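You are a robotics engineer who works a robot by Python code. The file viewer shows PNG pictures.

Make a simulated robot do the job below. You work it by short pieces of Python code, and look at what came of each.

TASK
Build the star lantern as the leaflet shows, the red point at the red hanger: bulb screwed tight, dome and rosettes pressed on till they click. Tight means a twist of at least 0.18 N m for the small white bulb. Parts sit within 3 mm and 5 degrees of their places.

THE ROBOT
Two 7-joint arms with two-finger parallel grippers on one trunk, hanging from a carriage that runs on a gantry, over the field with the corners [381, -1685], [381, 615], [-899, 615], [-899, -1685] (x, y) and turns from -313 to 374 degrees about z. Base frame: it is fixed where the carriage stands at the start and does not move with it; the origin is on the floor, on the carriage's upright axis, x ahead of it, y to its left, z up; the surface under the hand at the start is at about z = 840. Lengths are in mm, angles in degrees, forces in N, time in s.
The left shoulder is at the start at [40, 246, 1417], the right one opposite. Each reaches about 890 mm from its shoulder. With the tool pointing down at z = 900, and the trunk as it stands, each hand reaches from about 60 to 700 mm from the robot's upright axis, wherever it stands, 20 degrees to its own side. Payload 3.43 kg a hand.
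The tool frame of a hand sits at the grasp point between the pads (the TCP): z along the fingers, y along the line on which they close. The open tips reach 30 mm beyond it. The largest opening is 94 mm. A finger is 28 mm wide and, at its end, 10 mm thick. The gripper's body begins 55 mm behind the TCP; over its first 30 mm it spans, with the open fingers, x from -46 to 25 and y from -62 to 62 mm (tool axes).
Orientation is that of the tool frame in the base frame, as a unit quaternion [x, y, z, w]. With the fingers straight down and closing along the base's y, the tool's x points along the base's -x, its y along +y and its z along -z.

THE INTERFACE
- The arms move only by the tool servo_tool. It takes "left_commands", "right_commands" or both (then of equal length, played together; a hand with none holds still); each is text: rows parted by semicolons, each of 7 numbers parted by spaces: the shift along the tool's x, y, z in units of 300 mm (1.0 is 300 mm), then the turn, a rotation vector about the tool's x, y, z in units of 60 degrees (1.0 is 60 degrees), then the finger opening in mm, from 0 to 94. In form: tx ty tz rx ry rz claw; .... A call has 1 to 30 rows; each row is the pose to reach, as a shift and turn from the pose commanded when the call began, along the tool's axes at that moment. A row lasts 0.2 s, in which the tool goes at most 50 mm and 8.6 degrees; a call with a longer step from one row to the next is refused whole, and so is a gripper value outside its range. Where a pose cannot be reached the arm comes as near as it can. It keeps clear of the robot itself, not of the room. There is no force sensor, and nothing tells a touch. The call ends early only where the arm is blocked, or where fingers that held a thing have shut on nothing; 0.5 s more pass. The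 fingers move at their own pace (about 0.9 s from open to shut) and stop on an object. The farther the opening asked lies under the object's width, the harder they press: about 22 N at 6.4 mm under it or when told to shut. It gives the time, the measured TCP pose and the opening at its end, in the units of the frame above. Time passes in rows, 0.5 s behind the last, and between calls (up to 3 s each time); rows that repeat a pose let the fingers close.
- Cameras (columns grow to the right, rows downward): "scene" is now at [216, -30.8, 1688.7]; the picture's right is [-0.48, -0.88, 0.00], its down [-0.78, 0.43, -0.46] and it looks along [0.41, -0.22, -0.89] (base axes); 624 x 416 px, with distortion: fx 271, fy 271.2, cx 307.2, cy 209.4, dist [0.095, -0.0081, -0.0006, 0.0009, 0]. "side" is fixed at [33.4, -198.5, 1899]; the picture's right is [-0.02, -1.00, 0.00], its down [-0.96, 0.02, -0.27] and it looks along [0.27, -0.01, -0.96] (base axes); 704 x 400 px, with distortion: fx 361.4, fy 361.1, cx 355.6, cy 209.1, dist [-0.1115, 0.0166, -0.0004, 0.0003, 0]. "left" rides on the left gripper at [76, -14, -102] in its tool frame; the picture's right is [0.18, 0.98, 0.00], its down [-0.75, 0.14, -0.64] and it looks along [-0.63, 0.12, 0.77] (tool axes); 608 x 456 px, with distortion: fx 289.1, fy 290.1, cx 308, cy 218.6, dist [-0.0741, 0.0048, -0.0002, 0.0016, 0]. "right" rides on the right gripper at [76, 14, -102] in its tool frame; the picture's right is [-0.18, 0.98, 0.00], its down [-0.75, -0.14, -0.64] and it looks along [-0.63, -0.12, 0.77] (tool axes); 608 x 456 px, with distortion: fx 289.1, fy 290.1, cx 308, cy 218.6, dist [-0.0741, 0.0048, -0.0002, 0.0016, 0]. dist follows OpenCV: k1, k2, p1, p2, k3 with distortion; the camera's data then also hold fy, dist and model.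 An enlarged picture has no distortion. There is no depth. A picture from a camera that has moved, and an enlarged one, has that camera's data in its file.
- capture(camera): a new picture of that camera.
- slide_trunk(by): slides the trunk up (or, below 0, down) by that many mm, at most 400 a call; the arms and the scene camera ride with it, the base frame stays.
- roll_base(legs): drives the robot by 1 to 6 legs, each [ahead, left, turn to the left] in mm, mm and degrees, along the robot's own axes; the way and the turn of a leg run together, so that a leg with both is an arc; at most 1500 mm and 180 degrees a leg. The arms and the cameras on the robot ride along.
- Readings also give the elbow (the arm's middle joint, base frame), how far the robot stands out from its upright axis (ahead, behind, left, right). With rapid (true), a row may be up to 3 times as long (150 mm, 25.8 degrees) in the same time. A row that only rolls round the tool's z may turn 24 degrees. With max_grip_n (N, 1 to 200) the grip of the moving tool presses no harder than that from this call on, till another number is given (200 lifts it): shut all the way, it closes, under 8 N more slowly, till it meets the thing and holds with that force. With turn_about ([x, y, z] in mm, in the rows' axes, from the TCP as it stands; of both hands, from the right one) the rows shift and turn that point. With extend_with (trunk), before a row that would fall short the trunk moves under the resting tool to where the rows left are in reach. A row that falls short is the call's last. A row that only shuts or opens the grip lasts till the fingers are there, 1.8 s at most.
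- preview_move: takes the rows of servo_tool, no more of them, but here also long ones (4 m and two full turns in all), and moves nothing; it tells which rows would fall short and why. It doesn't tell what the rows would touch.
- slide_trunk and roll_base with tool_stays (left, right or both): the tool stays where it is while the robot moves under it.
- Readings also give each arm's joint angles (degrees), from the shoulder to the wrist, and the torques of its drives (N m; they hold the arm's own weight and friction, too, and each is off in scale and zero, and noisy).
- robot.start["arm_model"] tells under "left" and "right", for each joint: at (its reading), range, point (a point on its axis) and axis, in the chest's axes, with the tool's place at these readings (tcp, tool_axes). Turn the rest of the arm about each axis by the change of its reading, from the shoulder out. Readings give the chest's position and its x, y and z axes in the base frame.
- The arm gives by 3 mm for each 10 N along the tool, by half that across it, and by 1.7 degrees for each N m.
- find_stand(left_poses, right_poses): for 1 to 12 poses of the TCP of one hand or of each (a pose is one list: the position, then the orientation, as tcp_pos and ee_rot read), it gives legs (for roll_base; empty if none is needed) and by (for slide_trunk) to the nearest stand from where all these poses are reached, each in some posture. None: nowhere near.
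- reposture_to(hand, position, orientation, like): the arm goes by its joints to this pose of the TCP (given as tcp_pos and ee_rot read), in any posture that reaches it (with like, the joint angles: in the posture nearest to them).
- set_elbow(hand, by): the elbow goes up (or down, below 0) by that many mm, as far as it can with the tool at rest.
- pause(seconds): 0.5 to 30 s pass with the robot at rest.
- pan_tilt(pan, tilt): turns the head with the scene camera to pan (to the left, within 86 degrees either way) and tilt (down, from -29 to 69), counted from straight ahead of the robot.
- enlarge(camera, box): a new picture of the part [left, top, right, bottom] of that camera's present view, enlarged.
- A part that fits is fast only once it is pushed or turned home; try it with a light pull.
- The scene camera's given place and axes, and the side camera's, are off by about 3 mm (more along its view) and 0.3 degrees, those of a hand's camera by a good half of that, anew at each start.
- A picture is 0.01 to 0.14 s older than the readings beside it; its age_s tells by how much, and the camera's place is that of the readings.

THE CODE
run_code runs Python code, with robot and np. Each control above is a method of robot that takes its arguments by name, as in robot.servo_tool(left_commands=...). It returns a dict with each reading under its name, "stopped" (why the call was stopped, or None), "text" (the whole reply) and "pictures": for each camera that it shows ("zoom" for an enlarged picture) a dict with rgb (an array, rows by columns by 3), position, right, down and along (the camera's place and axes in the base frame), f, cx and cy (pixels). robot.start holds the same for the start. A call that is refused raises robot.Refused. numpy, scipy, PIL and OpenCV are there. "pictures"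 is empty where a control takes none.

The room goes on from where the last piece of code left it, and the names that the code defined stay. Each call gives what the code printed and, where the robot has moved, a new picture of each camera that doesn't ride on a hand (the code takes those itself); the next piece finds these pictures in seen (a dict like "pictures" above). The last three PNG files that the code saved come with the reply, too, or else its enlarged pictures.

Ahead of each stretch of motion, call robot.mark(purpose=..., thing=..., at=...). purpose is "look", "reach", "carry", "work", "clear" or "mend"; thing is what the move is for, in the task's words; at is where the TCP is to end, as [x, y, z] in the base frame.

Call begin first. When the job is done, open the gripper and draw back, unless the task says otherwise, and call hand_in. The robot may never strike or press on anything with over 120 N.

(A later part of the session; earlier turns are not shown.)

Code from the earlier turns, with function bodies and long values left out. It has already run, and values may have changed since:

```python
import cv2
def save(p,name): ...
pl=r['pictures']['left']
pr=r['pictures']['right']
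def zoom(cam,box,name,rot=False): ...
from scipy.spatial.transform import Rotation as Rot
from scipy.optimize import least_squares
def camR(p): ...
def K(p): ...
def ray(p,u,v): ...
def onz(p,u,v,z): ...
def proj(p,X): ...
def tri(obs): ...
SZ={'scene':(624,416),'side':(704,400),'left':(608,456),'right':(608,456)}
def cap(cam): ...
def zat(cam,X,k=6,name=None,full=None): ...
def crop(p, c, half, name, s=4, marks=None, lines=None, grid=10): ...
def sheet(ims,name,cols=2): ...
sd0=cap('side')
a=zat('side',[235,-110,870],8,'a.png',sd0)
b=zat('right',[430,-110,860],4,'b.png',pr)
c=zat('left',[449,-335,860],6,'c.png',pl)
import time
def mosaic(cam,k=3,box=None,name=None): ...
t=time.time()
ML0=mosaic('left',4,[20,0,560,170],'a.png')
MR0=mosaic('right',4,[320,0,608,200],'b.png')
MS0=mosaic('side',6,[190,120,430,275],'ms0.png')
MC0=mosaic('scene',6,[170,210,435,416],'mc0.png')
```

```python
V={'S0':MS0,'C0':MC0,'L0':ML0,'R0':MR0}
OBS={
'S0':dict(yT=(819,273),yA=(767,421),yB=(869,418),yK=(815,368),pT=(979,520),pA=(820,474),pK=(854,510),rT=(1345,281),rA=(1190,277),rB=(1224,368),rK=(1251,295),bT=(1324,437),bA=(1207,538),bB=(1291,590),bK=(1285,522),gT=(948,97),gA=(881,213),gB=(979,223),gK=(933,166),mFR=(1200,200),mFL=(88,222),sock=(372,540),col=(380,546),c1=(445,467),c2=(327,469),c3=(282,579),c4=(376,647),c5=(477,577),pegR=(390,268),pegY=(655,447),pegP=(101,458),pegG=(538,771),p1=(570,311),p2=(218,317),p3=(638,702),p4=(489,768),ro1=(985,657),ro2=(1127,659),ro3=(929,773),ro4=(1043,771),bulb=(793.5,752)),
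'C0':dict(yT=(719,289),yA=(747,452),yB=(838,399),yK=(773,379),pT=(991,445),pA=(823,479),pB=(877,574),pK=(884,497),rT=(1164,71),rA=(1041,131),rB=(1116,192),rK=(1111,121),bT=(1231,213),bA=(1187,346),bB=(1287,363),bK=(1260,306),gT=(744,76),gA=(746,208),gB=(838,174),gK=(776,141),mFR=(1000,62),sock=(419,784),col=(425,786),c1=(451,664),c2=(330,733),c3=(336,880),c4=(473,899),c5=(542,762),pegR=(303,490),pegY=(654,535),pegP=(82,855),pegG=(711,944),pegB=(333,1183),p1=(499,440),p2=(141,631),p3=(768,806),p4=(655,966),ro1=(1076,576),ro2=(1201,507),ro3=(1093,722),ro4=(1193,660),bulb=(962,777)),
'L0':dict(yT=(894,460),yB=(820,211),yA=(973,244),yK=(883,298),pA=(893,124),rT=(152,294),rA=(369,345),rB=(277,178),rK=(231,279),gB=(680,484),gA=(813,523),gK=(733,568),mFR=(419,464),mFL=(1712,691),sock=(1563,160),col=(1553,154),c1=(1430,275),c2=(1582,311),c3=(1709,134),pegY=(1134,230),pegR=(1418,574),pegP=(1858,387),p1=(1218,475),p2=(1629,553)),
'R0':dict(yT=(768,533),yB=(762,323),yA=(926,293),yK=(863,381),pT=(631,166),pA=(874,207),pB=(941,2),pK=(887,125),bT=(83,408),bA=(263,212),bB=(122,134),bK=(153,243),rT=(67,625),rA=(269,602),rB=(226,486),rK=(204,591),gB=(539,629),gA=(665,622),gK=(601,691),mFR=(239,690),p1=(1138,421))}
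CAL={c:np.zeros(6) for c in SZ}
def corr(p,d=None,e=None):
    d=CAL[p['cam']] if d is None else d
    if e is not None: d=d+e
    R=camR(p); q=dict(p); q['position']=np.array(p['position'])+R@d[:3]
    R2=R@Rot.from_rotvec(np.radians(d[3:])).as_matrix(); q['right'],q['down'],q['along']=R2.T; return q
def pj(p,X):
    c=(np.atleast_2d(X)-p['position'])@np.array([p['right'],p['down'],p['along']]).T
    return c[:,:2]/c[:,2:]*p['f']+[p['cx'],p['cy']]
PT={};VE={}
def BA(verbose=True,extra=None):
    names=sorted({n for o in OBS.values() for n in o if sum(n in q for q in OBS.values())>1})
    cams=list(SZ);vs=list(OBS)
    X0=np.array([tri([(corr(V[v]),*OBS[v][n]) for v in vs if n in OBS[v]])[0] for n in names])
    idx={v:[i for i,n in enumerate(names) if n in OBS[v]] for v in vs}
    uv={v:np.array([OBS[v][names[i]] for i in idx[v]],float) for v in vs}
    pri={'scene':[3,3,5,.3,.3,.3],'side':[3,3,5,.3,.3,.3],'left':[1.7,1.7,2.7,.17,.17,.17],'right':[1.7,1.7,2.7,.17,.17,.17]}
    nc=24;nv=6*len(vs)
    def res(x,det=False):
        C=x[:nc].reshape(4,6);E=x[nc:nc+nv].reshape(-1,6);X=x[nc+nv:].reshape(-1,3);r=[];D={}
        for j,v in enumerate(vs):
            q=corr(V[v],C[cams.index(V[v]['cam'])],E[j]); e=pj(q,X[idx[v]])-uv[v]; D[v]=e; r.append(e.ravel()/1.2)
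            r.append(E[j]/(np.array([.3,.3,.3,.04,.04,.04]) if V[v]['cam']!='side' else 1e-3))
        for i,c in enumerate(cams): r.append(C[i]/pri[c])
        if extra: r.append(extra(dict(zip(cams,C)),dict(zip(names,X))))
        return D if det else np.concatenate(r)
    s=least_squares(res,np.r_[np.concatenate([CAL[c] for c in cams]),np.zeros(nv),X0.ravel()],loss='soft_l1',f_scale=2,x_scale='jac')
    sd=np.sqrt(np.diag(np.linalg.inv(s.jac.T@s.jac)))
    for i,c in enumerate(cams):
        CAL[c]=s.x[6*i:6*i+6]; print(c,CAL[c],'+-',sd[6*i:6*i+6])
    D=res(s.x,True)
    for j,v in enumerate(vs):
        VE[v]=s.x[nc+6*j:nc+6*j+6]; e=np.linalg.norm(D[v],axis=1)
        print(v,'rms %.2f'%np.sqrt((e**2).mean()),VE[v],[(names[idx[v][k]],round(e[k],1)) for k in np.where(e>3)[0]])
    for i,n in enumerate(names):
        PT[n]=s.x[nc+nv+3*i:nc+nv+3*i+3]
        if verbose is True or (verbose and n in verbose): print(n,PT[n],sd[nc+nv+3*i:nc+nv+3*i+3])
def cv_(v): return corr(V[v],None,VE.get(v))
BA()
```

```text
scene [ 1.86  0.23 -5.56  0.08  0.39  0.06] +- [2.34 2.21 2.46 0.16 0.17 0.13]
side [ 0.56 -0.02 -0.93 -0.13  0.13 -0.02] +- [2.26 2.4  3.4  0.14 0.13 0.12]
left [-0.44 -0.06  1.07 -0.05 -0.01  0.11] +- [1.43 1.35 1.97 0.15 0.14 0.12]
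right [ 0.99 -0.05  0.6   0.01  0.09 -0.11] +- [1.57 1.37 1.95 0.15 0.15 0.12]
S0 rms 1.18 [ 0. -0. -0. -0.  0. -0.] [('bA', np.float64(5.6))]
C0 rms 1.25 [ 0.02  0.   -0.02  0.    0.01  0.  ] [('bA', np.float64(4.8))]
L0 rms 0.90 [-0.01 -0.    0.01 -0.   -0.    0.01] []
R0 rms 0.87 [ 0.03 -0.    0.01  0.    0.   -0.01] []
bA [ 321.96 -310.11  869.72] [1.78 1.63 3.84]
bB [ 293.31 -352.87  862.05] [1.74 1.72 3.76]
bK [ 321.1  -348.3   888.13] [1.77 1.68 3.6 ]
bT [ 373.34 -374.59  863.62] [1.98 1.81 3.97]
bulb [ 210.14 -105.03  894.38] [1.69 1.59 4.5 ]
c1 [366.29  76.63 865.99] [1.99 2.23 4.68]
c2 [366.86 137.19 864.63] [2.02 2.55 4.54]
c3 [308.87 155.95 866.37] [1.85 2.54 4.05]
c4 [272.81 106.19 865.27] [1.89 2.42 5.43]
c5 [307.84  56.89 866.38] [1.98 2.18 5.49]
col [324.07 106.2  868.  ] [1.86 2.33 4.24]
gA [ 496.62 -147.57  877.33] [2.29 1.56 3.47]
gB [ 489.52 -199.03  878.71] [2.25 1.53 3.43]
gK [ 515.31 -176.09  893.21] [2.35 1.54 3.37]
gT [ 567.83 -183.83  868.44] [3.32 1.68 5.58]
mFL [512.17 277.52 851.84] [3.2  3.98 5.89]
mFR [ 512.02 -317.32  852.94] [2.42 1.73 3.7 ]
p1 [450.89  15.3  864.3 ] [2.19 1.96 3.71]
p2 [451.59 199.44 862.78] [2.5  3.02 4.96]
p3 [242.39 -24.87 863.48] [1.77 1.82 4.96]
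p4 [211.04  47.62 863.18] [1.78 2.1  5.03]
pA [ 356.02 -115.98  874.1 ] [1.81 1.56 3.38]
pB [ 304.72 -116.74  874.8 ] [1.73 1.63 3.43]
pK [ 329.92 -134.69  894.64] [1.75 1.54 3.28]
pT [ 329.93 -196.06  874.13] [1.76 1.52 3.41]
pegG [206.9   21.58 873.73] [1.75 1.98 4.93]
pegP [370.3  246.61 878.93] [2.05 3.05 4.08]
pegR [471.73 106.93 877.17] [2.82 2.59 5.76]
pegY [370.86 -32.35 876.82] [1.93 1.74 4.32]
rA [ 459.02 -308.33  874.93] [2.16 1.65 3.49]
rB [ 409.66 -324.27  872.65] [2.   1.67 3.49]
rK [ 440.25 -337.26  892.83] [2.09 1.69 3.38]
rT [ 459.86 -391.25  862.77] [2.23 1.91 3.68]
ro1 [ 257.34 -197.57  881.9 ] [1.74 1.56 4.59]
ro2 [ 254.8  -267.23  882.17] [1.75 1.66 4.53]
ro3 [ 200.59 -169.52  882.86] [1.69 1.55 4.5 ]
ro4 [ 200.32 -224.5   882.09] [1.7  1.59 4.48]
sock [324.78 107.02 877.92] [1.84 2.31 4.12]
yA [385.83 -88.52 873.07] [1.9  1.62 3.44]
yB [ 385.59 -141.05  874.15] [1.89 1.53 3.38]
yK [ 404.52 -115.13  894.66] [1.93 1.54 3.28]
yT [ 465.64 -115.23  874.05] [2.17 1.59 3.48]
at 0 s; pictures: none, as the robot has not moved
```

```python
from scipy.spatial.transform import Slerp
R0=Rot.from_quat([0,1,0,0])
def Rz(a): return Rot.from_euler('z',a,degrees=True)
def Y(psi): return Rz(psi)*R0
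def yaw(R):
    m=(R*R0.inv()).as_matrix(); return np.degrees(np.arctan2(m[1,0]-m[0,1],m[0,0]+m[1,1]))
AM=robot.start['arm_model']
def fk(h,q,all_=False):
    m=AM[h];T=np.eye(4);P=[];A=[]
    for i in range(7):
        a=np.array(m['axis'][i]);a=a/np.linalg.norm(a);p=np.array(m['point'][i])
        P.append(T[:3,:3]@p+T[:3,3]);A.append(T[:3,:3]@a)
        Ri=Rot.from_rotvec(a*np.radians(q[i]-m['at'][i])).as_matrix();Ti=np.eye(4);Ti[:3,:3]=Ri;Ti[:3,3]=p-Ri@p;T=T@Ti
    pos=T[:3,:3]@np.array(m['tcp'])+T[:3,3];R=Rot.from_matrix(T[:3,:3]@np.array(m['tool_axes']).T)
    return (pos,R,np.array(P),np.array(A)) if all_ else (pos,R)
ST=robot.start
CMD={'left':(np.array([392.2,-12.5,1195.5]),R0),'right':(np.array([335.5,-410.4,1157.8]),R0)}
def rows_of(h,poses,base=None):
    p0,Ra=base or CMD[h];out=[]
    for p,R,g in poses:
        t=Ra.inv().apply(np.array(p)-p0)/300; r=np.degrees((Ra.inv()*R).as_rotvec())/60
        out.append(' '.join('%.5f'%x for x in [*t,*r])+' %.1f'%g)
    return '; '.join(out)
GAP={'left':94,'right':94}
def path(h,wps,v=40,w=8.2,blend=30,ease=True,start=None):
    # wps: list of (pos,R,gap); rounded corners, eased ends; returns rows as world poses
    W=[start or (CMD[h][0],CMD[h][1],GAP[h])]+[(np.array(p,float),R,g) for p,R,g in wps]
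    d=[max(np.linalg.norm(b[0]-a[0])/v,np.degrees((a[1].inv()*b[1]).magnitude())/w,1e-3) for a,b in zip(W,W[1:])]
    s=np.r_[0,np.cumsum(d)];L=s[-1];P=np.array([x[0] for x in W]);SL=Slerp(s,Rot.concatenate([x[1] for x in W]))
    n=int(np.ceil(L+(1.0 if ease else 0)-1e-9));n=max(n,1)
    wt=np.ones(n)
    if ease and n>2: wt[0]=.6;wt[-1]=.4
    ss=np.minimum(np.cumsum(wt)/wt.sum()*L,L)
    pos=lambda t:np.array([np.interp(t,s,P[:,k]) for k in range(3)])
    out=[]
    for t in ss:
        p=pos(t)
        for i in range(1,len(W)-1):
            b=min(blend/v,d[i-1]/2,d[i]/2)
            if b>0 and abs(t-s[i])<b:
                u=(t-s[i]+b)/(2*b);p=(1-u)**2*pos(s[i]-b)+2*u*(1-u)*P[i]+u*u*pos(s[i]+b)
        out.append((p,SL(t),float(np.interp(t,s,[x[2] for x in W]))))
    return out
LOG=[]
def meas(h,r=None):
    r=r or ST; return np.array(r[h+'_tcp_pos'],float),Rot.from_quat(r[h+'_ee_rot'])
def report(h):
    p,R=meas(h);c,Rc=CMD[h]
    print(h,'t',ST['time_s'],'tcp',p,'err',p-c,'rot err',np.degrees((R*Rc.inv()).as_rotvec()),'gap',ST[h+'_finger_gap'],'\n  q',ST[h+'_joint angles'],'tau',ST[h+'_joint torques'],'chest',ST['chest position'])
def play(left=None,right=None,quiet=False,**kw):
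    global ST
    D={h:list(x) for h,x in(('left',left),('right',right)) if x}
    n=max(len(x) for x in D.values())
    for h in D: D[h]+= [D[h][-1]]*(n-len(D[h]))
    i=0
    while i<n:
        j=min(n,i+30)
        for h in D:
            for k in range(i,j):
                if np.degrees((CMD[h][1].inv()*D[h][k][1]).magnitude())>179 or (k>i and np.linalg.norm((CMD[h][1].inv()*D[h][k][1]).as_rotvec()-(CMD[h][1].inv()*D[h][k-1][1]).as_rotvec())>2): j=k;break
        r=robot.servo_tool(**{h+'_commands':rows_of(h,D[h][i:j]) for h in D},**kw);ST=r
        for h in D: CMD[h]=(np.array(D[h][j-1][0],float),D[h][j-1][1]);GAP[h]=D[h][j-1][2]
        LOG.append(({k:v for k,v in r.items() if k!='pictures'},dict(CMD)))
        if r['stopped']:
            print('STOPPED',r['stopped']);print(r['text'])
            for h in D: report(h)
            raise RuntimeError('stopped')
        i=j
    if not quiet:
        for h in D: report(h)
    return r
def prev(h,poses):
    r=robot.preview_move(**{h+'_commands':rows_of(h,poses)});print(r['text']);return r
r=prev('left',[([300,-60,1090],Y(90),70),([210,-105,990],Y(179),50),([210,-105,913],Y(179),50)])
print(r.keys())
```

```text
every row is in reach
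dict_keys(['stopped', 'text', 'every row is in reach', 'pictures'])
at 0 s; pictures: scene, side
```

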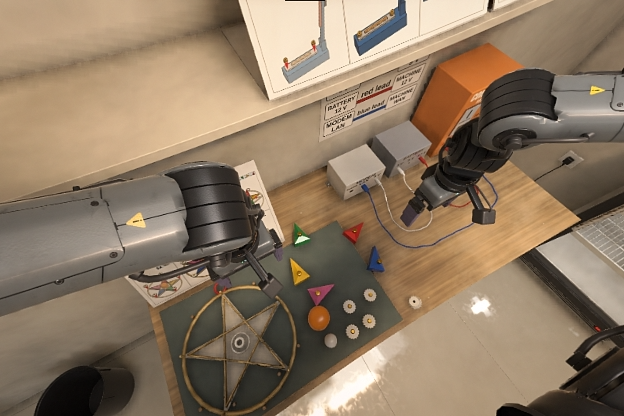

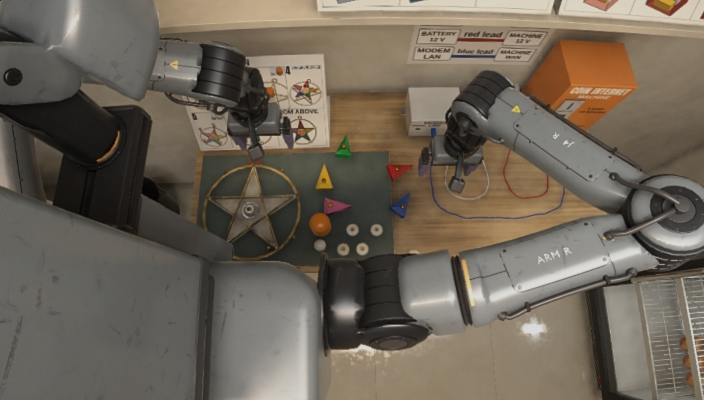

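```python
def simq(h,poses,q=None,chest=None):
    q=np.array(ST[h+'_joint angles'] if q is None else q,float);c=np.array(ST['chest position'] if chest is None else chest);Q=[]
    rg=np.array(AM[h]['range'])
    for p,R,*_ in poses:
        for it in range(40):
            x,Rx,P,A=fk(h,q,True);e=np.r_[(np.array(p)-c-x)/300,(R*Rx.inv()).as_rotvec()]
            if np.linalg.norm(e)<1e-4:break
            J=np.r_[np.cross(A,x-P).T/300,A.T]
            m=np.minimum(q-rg[:,0],rg[:,1]-q);Wt=np.diag(np.clip(m/25,.02,1));Wt[6,6]=1
            q=q+np.degrees(Wt@J.T@np.linalg.solve(J@Wt@J.T+1e-4*np.eye(6),e))*.7
        Q.append(np.r_[q,np.linalg.norm(e[:3])*300])
    return np.array(Q)
P=path('left',[([210,-105,985],Y(179),56)],w=8.5)
print(len(P));print(simq('left',P)[::4])
robot.mark(purpose='reach',thing='bulb',at=[210,-105,913])
play(left=P)
def campose(h,p):
    # TCP pose implied by the camera's given place
    Rc=camR(p);R=Rot.from_matrix(Rc@MOUNT[h][1].T);return np.array(p['position'])-R.apply(MOUNT[h][0]),R
ML1=mosaic('left',3,[0,0,608,290],'ml1.png')
print(ML1['position'],ML1['along'])
z=zoom('side',[175,45,335,160],'leaf.png')
```

```text
23
[[ 120.49    5.01 -115.05  110.21  -59.04   21.24 -160.84    0.01]
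 [ 113.22    2.32 -112.17  112.14  -61.98   13.88 -123.87    0.  ]
 [ 105.86   -1.41 -110.76  112.61  -64.61    6.83  -87.39    0.  ]
 [  98.28   -5.74 -110.58  111.53  -67.12    0.04  -51.69    0.  ]
 [  90.28  -10.23 -111.36  108.88  -69.56   -6.52  -17.05    0.  ]
 [  81.64  -14.44 -112.78  104.65  -71.9   -12.97   16.25    0.  ]]
left t 5.2 tcp [ 209.2 -104.5  986.2] err [-0.8  0.5  1.2] rot err [-0.   -0.11 -0.03] gap 54.8 
  q [77.2, -15.3, -112.6, 102.6, -73.9, -16.3, 27.0] tau [14.05, -2.95, 7.76, 3.03, 0.0, 0.2, 0.08] chest [0.7, -0.1, 1416.4]
[ 285.7  -90.9 1087.9] [-0.63 -0.11 -0.77]
at 5 s; pictures: scene, side, ml1.png, leaf.png
```

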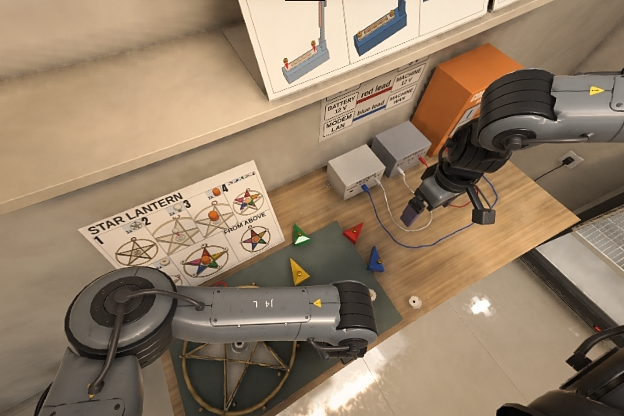

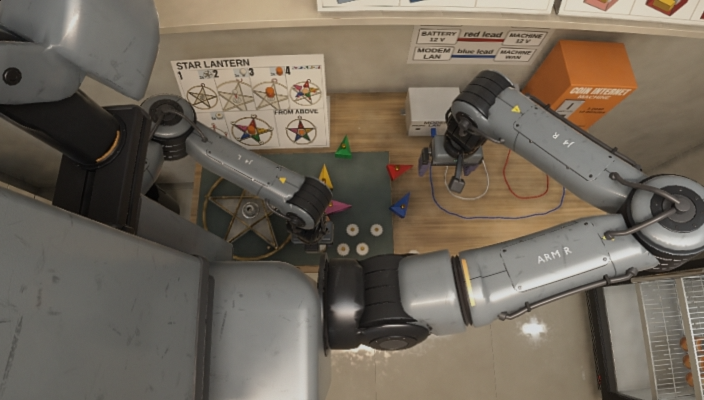

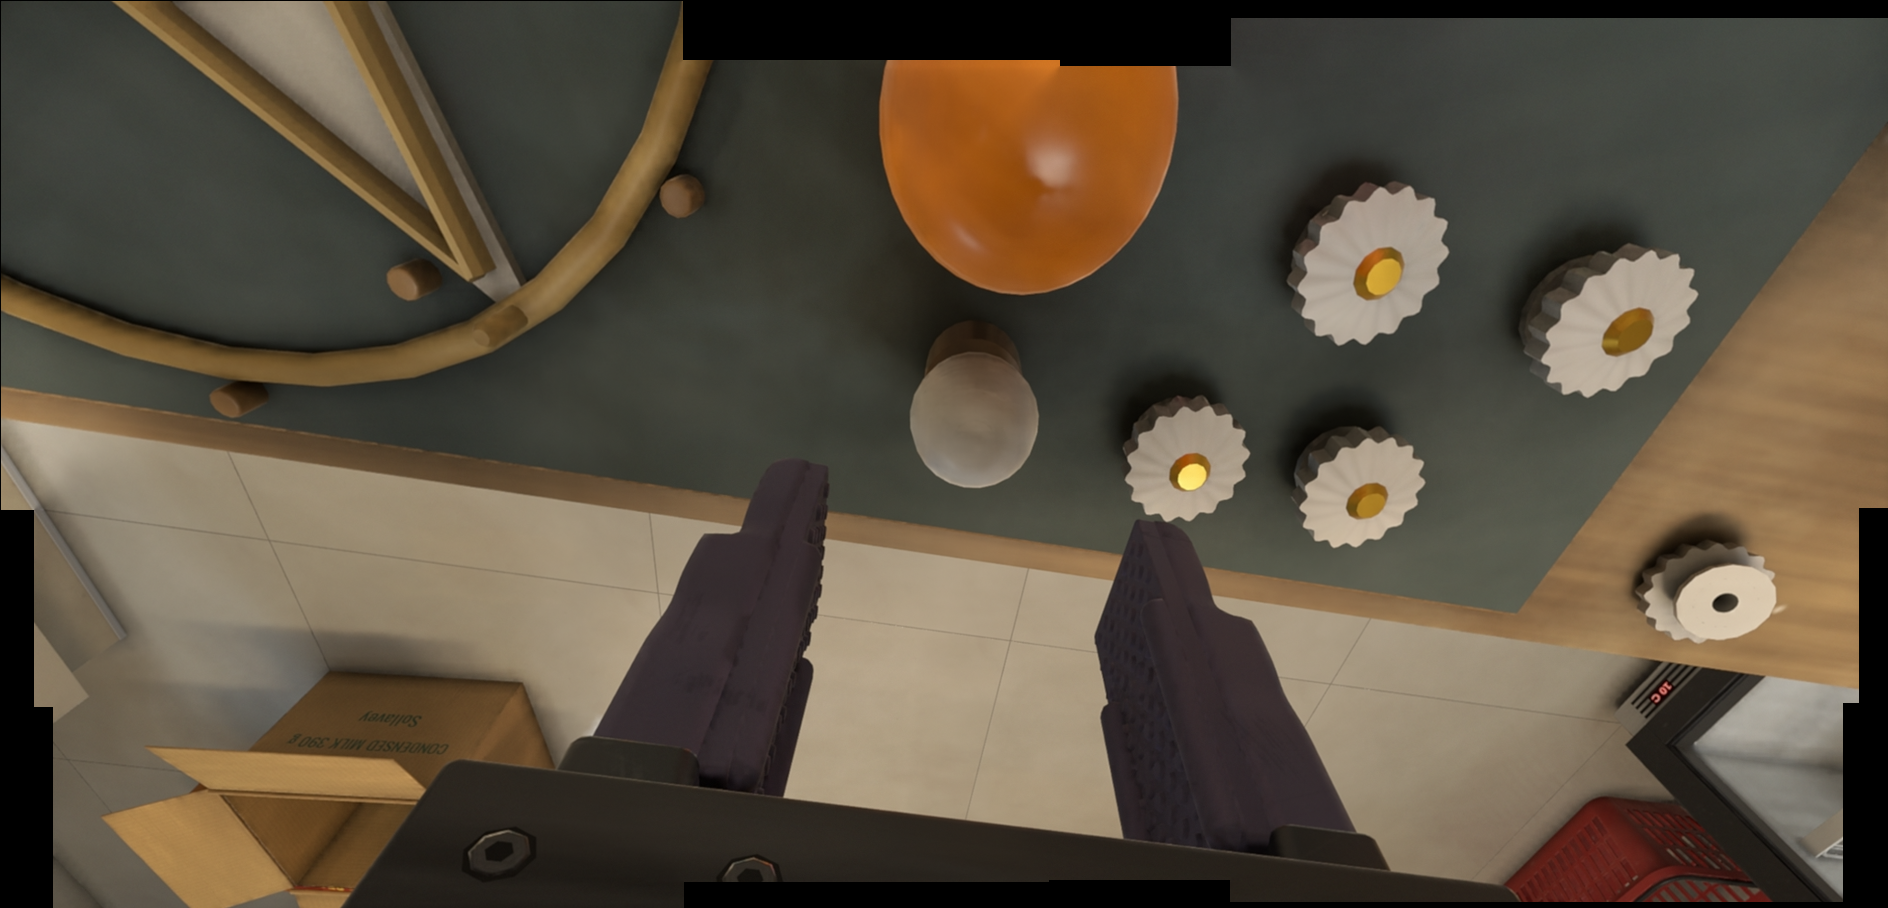

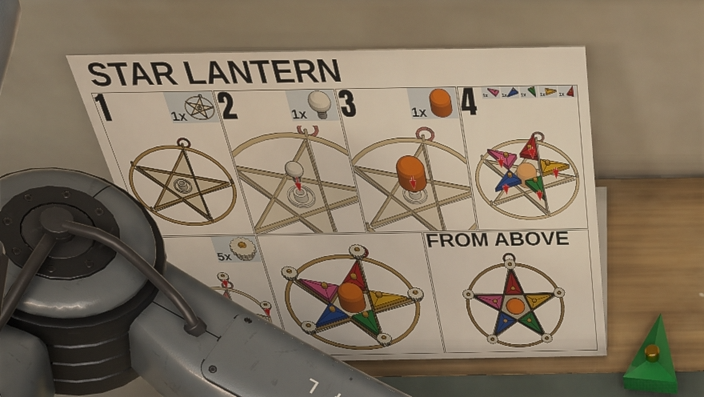

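```python
LF=mosaic('side',8,[175,50,335,152],'leaf.png')
from scipy.ndimage import map_coordinates,gaussian_filter
def edge_pts(p,uv,nrm,rng=6,sig=1.0):
    im=gaussian_filter(p['rgb'].astype(float),(sig,sig,0));t=np.arange(-rng,rng+.01,.25);out=[];W=[]
    for a,n in zip(uv,nrm):
        S=a+t[:,None]*n;pr_=np.stack([map_coordinates(im[...,c],[S[:,1],S[:,0]],order=1,mode='nearest') for c in range(3)],1)
        g=np.linalg.norm(pr_[4:]-pr_[:-4],axis=1);k=g.argmax();lo,hi=max(0,k-6),min(len(g),k+7);w=np.maximum(g[lo:hi]-g[k]*.6,0)+1e-9
        out.append(a+n*(t[2:-2][lo:hi]@w/w.sum()));W.append(g[k])
    return np.array(out),np.array(W)
def sphere_fit(p,X,r,rng=8,ang=None):
    o=np.array(p['position']);d=X-o;D=np.linalg.norm(d);d/=D;al=np.arcsin(r/D)
    for it in range(3):
        e1=np.array(p['right'])-d*(d@p['right']);e1/=np.linalg.norm(e1);e2=np.cross(d,e1)
        th=np.radians(np.arange(0,360,4) if ang is None else ang)
        uv=proj(p,o+100*(np.cos(al)*d+np.sin(al)*(np.outer(np.cos(th),e1)+np.outer(np.sin(th),e2))))
        n=uv-proj(p,o+100*d);n/=np.linalg.norm(n,axis=1)[:,None]
        E,W=edge_pts(p,uv,n,rng if it==0 else 3);Rs=np.array([ray(p,*e)[1] for e in E])
        def f(x):
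            dd=d+x[0]*e1+x[1]*e2;dd/=np.linalg.norm(dd);return (np.arccos(Rs@dd)-x[2])*p['f']
        s=least_squares(f,[0,0,al],loss='cauchy',f_scale=.7,x_scale=1e-3);d=d+s.x[0]*e1+s.x[1]*e2;d/=np.linalg.norm(d);al=s.x[2]
    return proj(p,o+100*d),al,np.median(abs(s.fun))
V['L1']=ML1
print(proj(ML1,PT['bulb']))
c,al,e=sphere_fit(ML1,onz(ML1,974,422,894),15);print(c,np.sin(al),e)
OBS['L1']=dict(bulb=tuple(c),ro1=(1383,276),ro2=(1635,332),ro3=(1192,476),ro4=(1371,503),p3=(678,198),p4=(406,282),pegG=(487,332),mNR=(1518,612),flip=(1725,602),p5=(229,401))
OBS['C0'].update(mNR=(1392,652),flip=(1456,544),p5=(570,1151))
del OBS['S0']['bA']
BA(['bulb','sock','ro1','ro2','ro3','ro4','flip','mNR','pegG','p3'])
q=cv_('L1');print('bulb r',np.linalg.norm(PT['bulb']-q['position'])*np.sin(al))
print(fk('left',ST['left_joint angles'])[0]+ST['chest position'])
```

```text
[974.22 434.77]
[973.77 421.46] 0.07872689020741076 0.19246343401554633
scene [ 1.64  0.17 -5.77  0.13  0.35  0.07] +- [2.17 2.17 2.04 0.15 0.15 0.12]
side [ 0.55 -0.01 -1.79 -0.1   0.13 -0.01] +- [2.15 2.29 2.73 0.13 0.12 0.11]
left [ 0.04  0.48  2.23 -0.06 -0.06  0.11] +- [0.74 1.17 1.43 0.14 0.12 0.11]
right [ 1.03  0.25  1.81 -0.02  0.08 -0.12] +- [1.36 1.27 1.52 0.14 0.15 0.12]
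S0 rms 0.84 [ 0. -0. -0. -0.  0. -0.] []
C0 rms 1.20 [ 0.02  0.   -0.02  0.    0.01  0.  ] [('bA', np.float64(4.0))]
L0 rms 0.90 [-0.   -0.01  0.03 -0.    0.01 -0.  ] []
R0 rms 0.92 [ 0.03  0.01  0.02 -0.    0.   -0.01] []
L1 rms 0.48 [ 0.01  0.02 -0.   -0.   -0.01  0.01] []
bulb [ 211.12 -104.74  892.  ] [0.62 0.52 2.3 ]
flip [ 182.5  -368.93  867.79] [0.9  1.57 2.51]
mNR [ 158.21 -317.54  851.3 ] [0.95 1.4  2.63]
p3 [243.26 -24.66 861.63] [0.53 0.53 2.59]
pegG [207.6   21.76 875.77] [0.64 0.62 2.29]
ro1 [ 258.08 -197.39  880.16] [0.55 0.78 2.36]
ro2 [ 256.28 -267.78  878.86] [0.62 0.98 2.26]
ro3 [ 201.49 -169.42  880.48] [0.65 0.68 2.29]
ro4 [ 201.35 -224.76  878.93] [0.68 0.84 2.27]
sock [326.04 107.83 876.09] [0.63 1.07 3.69]
bulb r 16.385447674434708
[ 209.86 -104.84  984.76]
at 5 s; pictures: leaf.png
```

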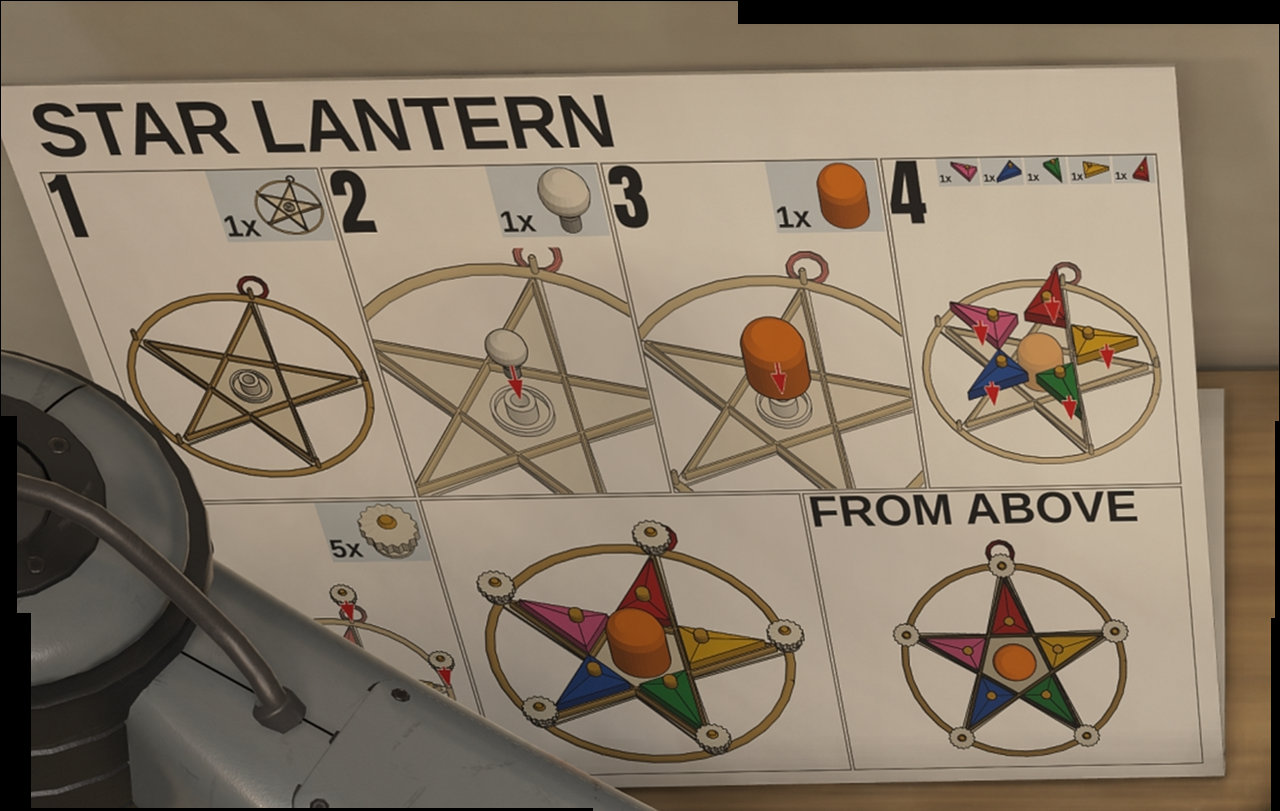

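```python
play(left=path('left',[([211.1,-104.8,908],Y(179),48)],v=30))
ML2=mosaic('left',3,[0,0,608,290],'ml2.png');V['L2']=ML2
print(ML2['position'],fk('left',ST['left_joint angles'])[0]+ST['chest position'])
q=corr(ML2)
for n in ['bulb','ro1','ro3','ro4','p4','pegG','p5','mNR']: print(n,proj(q,PT[n]))
```

```text
left t 6.4 tcp [ 210.4 -104.3  907.3] err [-0.7  0.5 -0.7] rot err [-0.   -0.   -0.03] gap 49.2 
  q [68.0, -15.2, -119.2, 91.9, -67.6, -21.9, 17.2] tau [13.91, -5.11, 6.75, 3.63, 0.01, 0.12, 0.14] chest [-0.3, -0.2, 1415.8]
[ 285.9  -91.7 1009.9] [ 210.3  -104.6   907.35]
bulb [972.47 585.03]
ro1 [1577.49  386.5 ]
ro3 [1273.17  638.71]
ro4 [1512.78  669.7 ]
p4 [168.68 375.2 ]
pegG [275.28 451.95]
p5 [-42.41 524.87]
mNR [1660.32  765.88]
at 6 s; pictures: scene, side, ml2.png
```

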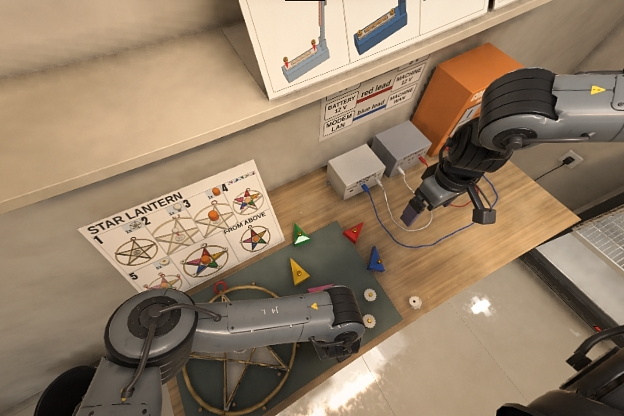

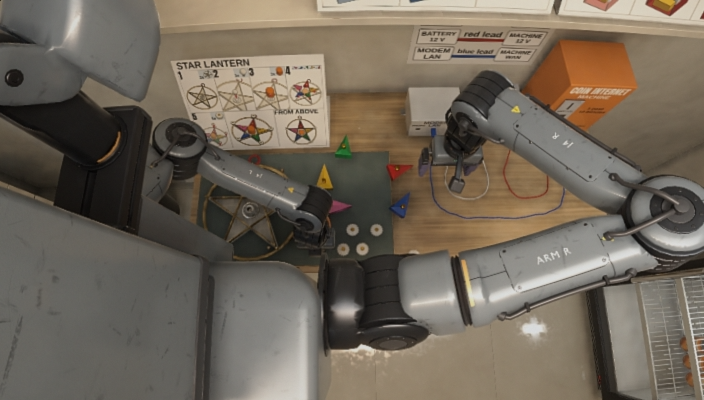

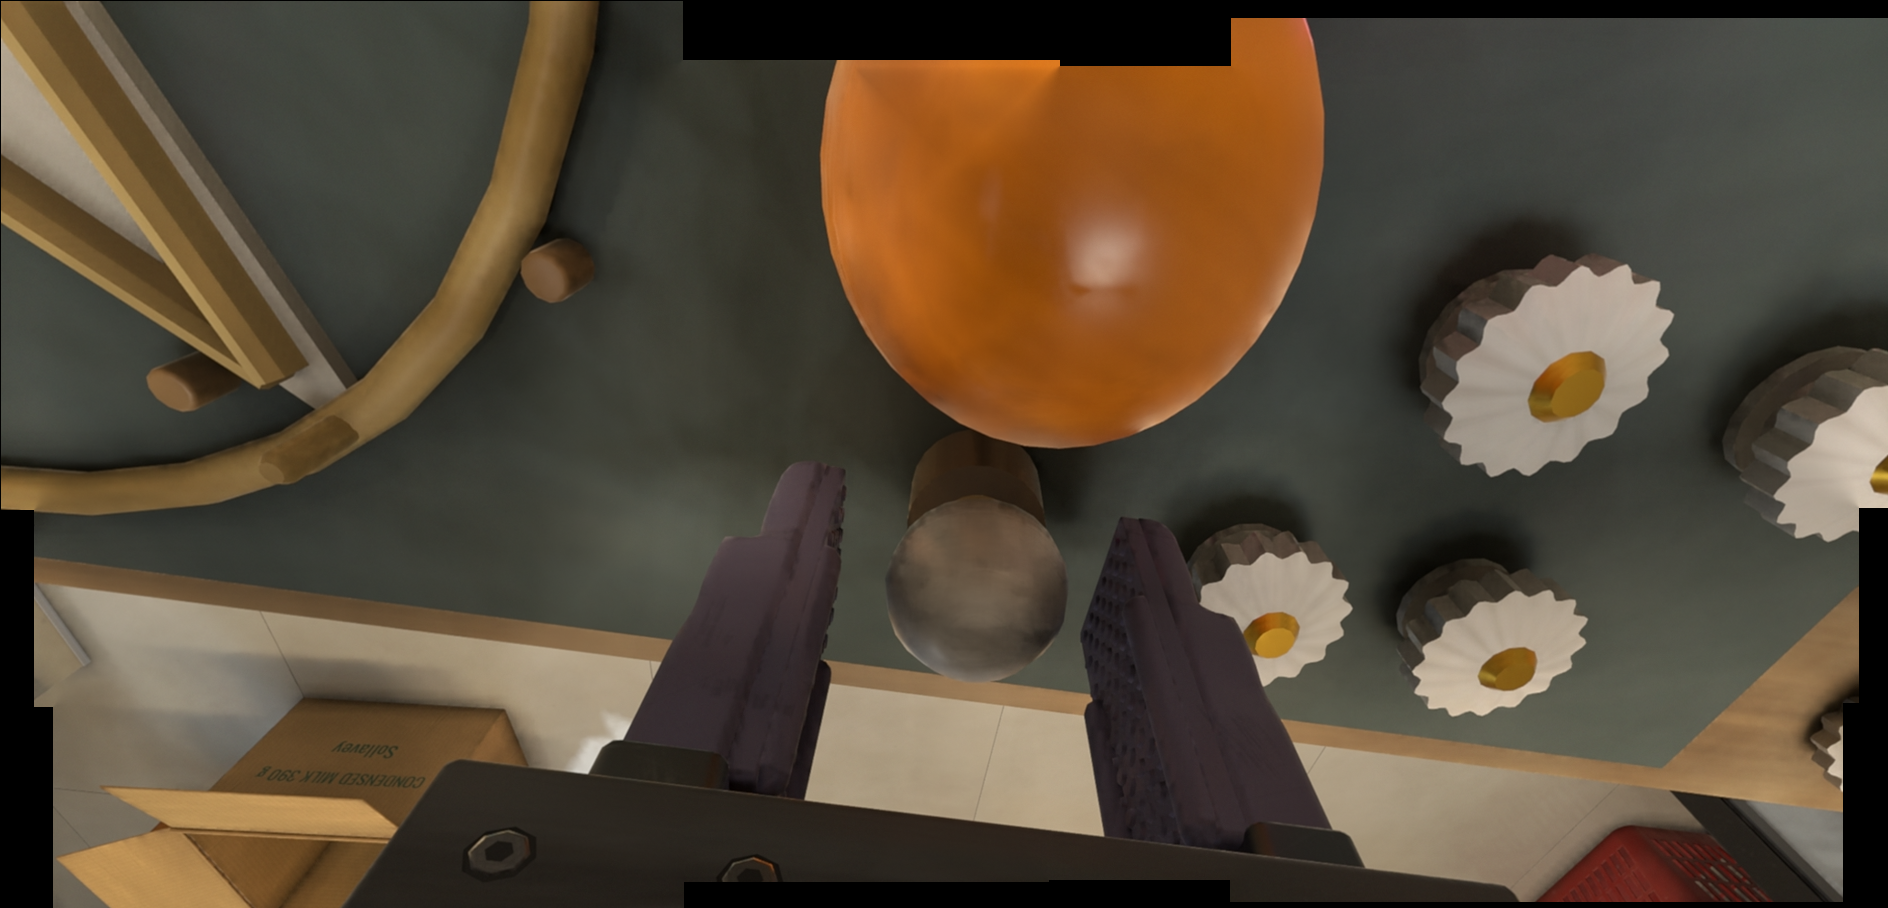

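```python
MOUNT={'left':(np.array([76,-14.3,-102.3]),R0.inv().as_matrix()@camR(pl)),'right':(np.array([76,14.3,-102.3]),R0.inv().as_matrix()@camR(pr))}
print(np.round(MOUNT['left'][1].T,4).tolist(),np.round(MOUNT['right'][1].T,4).tolist())
for m,R in((ML1,Y(179)),(ML2,Y(179))): print(np.round((R.inv().as_matrix()@camR(m)).T,4).tolist())
c2,al2,e=sphere_fit(ML2,onz(ML2,977,588,892),16.3);print(c2,np.sin(al2),e)
OBS['L2']=dict(bulb=tuple(c2),ro1=(1578,392),ro3=(1274,642),ro4=(1515,673),p3=(545,273),p4=(172,386),pegG=(279,466),mNR=(1663,766))
import inspect
VSD=np.array([.5,.5,.5,.05,.05,.05])
def BA(verbose=True,extra=None):
    names=sorted({n for o in OBS.values() for n in o if sum(n in q for q in OBS.values())>1})
    cams=list(SZ);vs=list(OBS)
    X0=np.array([tri([(corr(V[v]),*OBS[v][n]) for v in vs if n in OBS[v]])[0] for n in names])
    idx={v:[i for i,n in enumerate(names) if n in OBS[v]] for v in vs}
    uv={v:np.array([OBS[v][names[i]] for i in idx[v]],float) for v in vs}
    pri={'scene':[3,3,5,.3,.3,.3],'side':[3,3,5,.3,.3,.3],'left':[1.7,1.7,2.7,.17,.17,.17],'right':[1.7,1.7,2.7,.17,.17,.17]}
    nc=24;nv=6*len(vs)
    def res(x,det=False):
        C=x[:nc].reshape(4,6);E=x[nc:nc+nv].reshape(-1,6);X=x[nc+nv:].reshape(-1,3);r=[];D={}
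        for j,v in enumerate(vs):
            q=corr(V[v],C[cams.index(V[v]['cam'])],E[j]); e=pj(q,X[idx[v]])-uv[v]; D[v]=e; r.append(e.ravel()/1.2)
            r.append(E[j]/(V[v].get('sd',VSD) if V[v]['cam']!='side' else 1e-3))
        for i,c in enumerate(cams): r.append(C[i]/pri[c])
        if extra: r.append(extra(dict(zip(cams,C)),dict(zip(names,X))))
        return D if det else np.concatenate(r)
    s=least_squares(res,np.r_[np.concatenate([CAL[c] for c in cams]),np.concatenate([VE.get(v,np.zeros(6)) for v in vs]),X0.ravel()],loss='soft_l1',f_scale=2,x_scale='jac',max_nfev=25)
    sd=np.sqrt(np.diag(np.linalg.inv(s.jac.T@s.jac)))
    for i,c in enumerate(cams):
        CAL[c]=s.x[6*i:6*i+6]; print(c,CAL[c],'+-',sd[6*i:6*i+6])
    D=res(s.x,True)
    for j,v in enumerate(vs):
        VE[v]=s.x[nc+6*j:nc+6*j+6]; e=np.linalg.norm(D[v],axis=1)
        print(v,'rms %.2f'%np.sqrt((e**2).mean()),camR(V[v])@VE[v][:3],camR(V[v])@VE[v][3:],[(names[idx[v][k]],float(round(e[k],1))) for k in np.where(e>3)[0]])
    for i,n in enumerate(names):
        PT[n]=s.x[nc+nv+3*i:nc+nv+3*i+3]
        if verbose is True or (verbose and n in verbose): print(n,PT[n],sd[nc+nv+3*i:nc+nv+3*i+3])
BA(['bulb','sock','ro1','ro2','ro3','ro4','flip','mNR','pegG','p3'])
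q=cv_('L2');print('bulb r',np.linalg.norm(PT['bulb']-q['position'])*np.sin(al2))
# tool-frame camera
def toolcam(p):
    h=p['cam'];q=dict(p);q['position']=MOUNT[h][0];q['right'],q['down'],q['along']=MOUNT[h][1].T;return corr(q)
tc=toolcam(ML2)
def ony(p,u,v,y):
    o,d=ray(p,u,v); return o+d*(y-o[1])/d[1]
print('tip',ony(tc,1121,518,24.3),ony(tc,1082,632,24.3),onz(tc,1121,518,30),onz(tc,1082,632,30),onz(tc,845,469,30))
o,d=ray(tc,*c2);print('bulb in tool',o+d*np.linalg.norm(PT['bulb']-q['position']))
```

```text
[[0.1839, 0.9829, 0.0004], [-0.7534, 0.1412, -0.6422], [-0.6313, 0.1178, 0.7666]] [[-0.1855, 0.9826, 0.0002], [-0.7529, -0.142, -0.6426], [-0.6314, -0.1194, 0.7662]]
[[0.1832, 0.9831, -0.0012], [-0.7555, 0.14, -0.6401], [-0.6291, 0.1182, 0.7683]]
[[0.1863, 0.9825, 0.0018], [-0.7533, 0.144, -0.6417], [-0.6307, 0.1182, 0.7669]]
[975.95 590.51] 0.11732047363463909 0.5567511562489194
scene [ 1.83  0.48 -5.51  0.15  0.35  0.06] +- [2.18 2.18 2.01 0.15 0.15 0.12]
side [ 0.5   0.06 -1.36 -0.09  0.14 -0.01] +- [2.15 2.29 2.6  0.13 0.12 0.11]
left [-0.22  0.2   1.59 -0.11 -0.06  0.11] +- [0.71 1.16 1.41 0.14 0.11 0.11]
right [ 1.03  0.33  1.47 -0.03  0.08 -0.12] +- [1.34 1.29 1.53 0.14 0.15 0.12]
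S0 rms 0.84 [-0. -0.  0.] [-0.  0. -0.] []
C0 rms 1.25 [-0.05 -0.03  0.04] [-0.01 -0.   -0.01] [('bA', 4.0)]
L0 rms 0.90 [ 0.02 -0.02 -0.09] [ 0.   -0.    0.02] []
R0 rms 0.92 [ 0.07  0.07 -0.02] [-0.   -0.    0.01] []
L1 rms 0.83 [-0.47 -0.3   0.22] [0.02 0.02 0.04] []
L2 rms 0.66 [ 0.43  0.29 -0.14] [-0.02 -0.01 -0.08] []
bulb [ 211.07 -104.84  892.42] [0.66 0.56 2.01]
flip [ 182.6  -368.92  868.42] [0.93 1.53 2.41]
mNR [ 158.44 -317.93  851.51] [0.92 1.26 2.29]
p3 [243.23 -24.89 863.08] [0.59 0.56 2.2 ]
pegG [207.42  21.   878.03] [0.68 0.64 2.03]
ro1 [ 258.03 -197.51  880.34] [0.6  0.75 2.05]
ro2 [ 256.29 -267.84  879.26] [0.68 0.96 2.16]
ro3 [ 201.38 -169.48  880.57] [0.69 0.67 2.04]
ro4 [ 201.4  -224.86  879.44] [0.71 0.81 2.04]
sock [325.82 107.3  877.09] [0.7  1.07 3.55]
bulb r 16.248094345689985
tip [15.28 24.3  23.65] [-10.26  24.3   23.53] [12.25 26.26 30.  ] [-14.67  26.3   30.  ] [ 12.56 -25.63  30.  ]
bulb in tool [ 0.95  0.5  15.01]
at 6 s; pictures: none, as the robot has not moved
```

```python
Ms=[R0.inv().as_matrix()@camR(pl),np.diag([1,-1,1])@R0.inv().as_matrix()@camR(pr)@np.diag([-1,1,1]),Y(179).inv().as_matrix()@camR(ML1),Y(179).inv().as_matrix()@camR(ML2)]
Mm=Rot.from_matrix(Ms).mean().as_matrix()
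MOUNT={'left':(np.array([76,-14.3,-102.3]),Mm),'right':(np.array([76,14.3,-102.3]),np.diag([1,-1,1])@Mm@np.diag([-1,1,1]))}
def setpose(p,pose=None):
    h=p['cam'];x,R=pose or CMD[h]
    if 'raw' not in p: p['raw']={k:p[k] for k in('position','right','down','along')}
    p['pose']=(np.array(x,float),R);p['position']=np.array(x)+R.apply(MOUNT[h][0]);p['right'],p['down'],p['along']=(R.as_matrix()@MOUNT[h][1]).T;return p
setpose(ML0,([392.2,-12.5,1195.5],R0));setpose(MR0,([335.5,-410.4,1157.8],R0));setpose(ML1,([210,-105,985],Y(179)));setpose(ML2)
def look(h,key,k=3,box=(0,0,608,290),show=True):
    p=setpose(mosaic(h,k,list(box),key+'.png' if show else None));V[key]=p
    x,R=campose(h,p['raw']);f,Rf=fk(h,ST[h+'_joint angles']);c,Rc=CMD[h]
    print(key,'cam-cmd',x-c,np.degrees((R*Rc.inv()).as_rotvec()),'fk-cmd',f+ST['chest position']-c,np.degrees((Rf*Rc.inv()).as_rotvec()));return p
def grip(h,g,**kw): return play(**{h:[(*CMD[h],g)]},**kw)
grip('left',0,max_grip_n=20)
p=look('left','L3',3,(210,110,410,260))
c3,al3,e=sphere_fit(corr(p),PT['bulb'],16.2,ang=np.r_[40:140:3,220:320:3]);o,d=ray(toolcam(p),*c3);print(o+d*16.2/np.sin(al3),e)
for ps in(300,315):print(simq('left',path('left',[([211,-105,985],Y(179),0),([326,107,945],Y(ps),0),([326,107,910],Y(ps),0)]))[-1])
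```

```text
left t 7.6 tcp [ 209.4 -104.5  909.7] err [-1.7  0.3  1.7] rot err [-0.   -0.   -0.03] gap 30.7 
  q [68.1, -15.1, -119.1, 92.1, -67.7, -21.9, 17.4] tau [13.02, -5.32, 7.33, 3.38, -0.04, 0.18, 0.17] chest [-0.3, -0.2, 1415.8]
L3 cam-cmd [-0.01  1.46  1.18] [-0.01 -0.01  0.04] fk-cmd [-0.54  0.63  0.26] [ 0.06 -0.01  0.07]
[ 1.12 -0.21 14.77] 0.381167598138175
[  65.71   27.47 -107.25  105.99  -67.73  -28.36  106.2     0.01]
[  64.46   27.85 -105.59  105.83  -68.8   -29.06  120.63    0.01]
at 8 s; pictures: scene, side, L3.png
```

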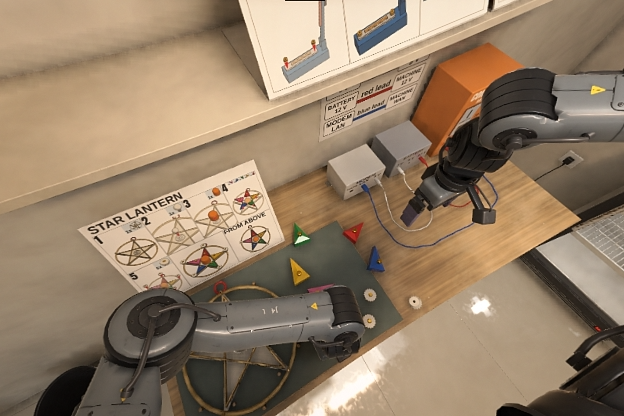

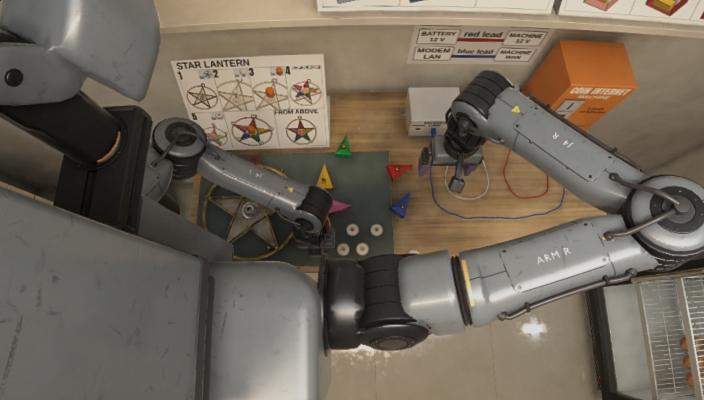

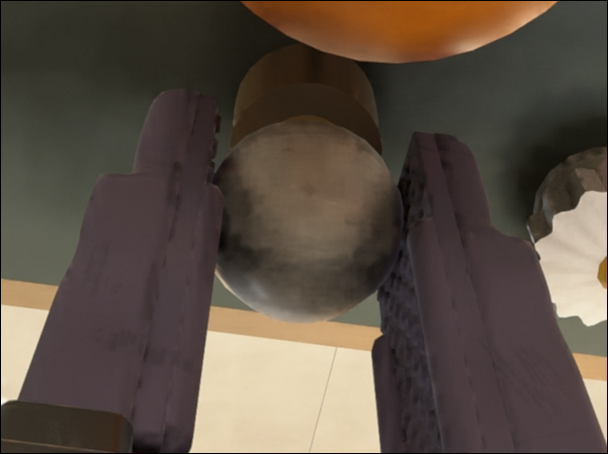

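```python
robot.mark(purpose='carry',thing='bulb',at=[326,107,915])
P=path('left',[([211.1,-104.8,940],Y(185),0),([216,-95,985],Y(205),0),([318,92,985],Y(320),0),([326.8,107.2,950],Y(355),0)],v=30,w=8.4)
print(len(P));prev('left',P[:30])
play(left=P)
L4=look('left','L4')
```

```text
23
every row is in reach
left t 12.7 tcp [326.6 107.3 950.8] err [-0.2  0.1  0.8] rot err [-0.   -0.    0.07] gap 30.7 
  q [73.8, 27.2, -110.8, 112.2, -68.6, -23.9, 168.1] tau [17.08, -0.59, 6.58, 4.01, 0.07, 0.13, 0.07] chest [-0.1, 1.1, 1417.6]
L4 cam-cmd [0.92 0.74 0.78] [-0.09 -0.14 -0.09] fk-cmd [-0.18  1.41  0.92] [-0.07 -0.11 -0.02]
at 13 s; pictures: scene, side, L4.png
```

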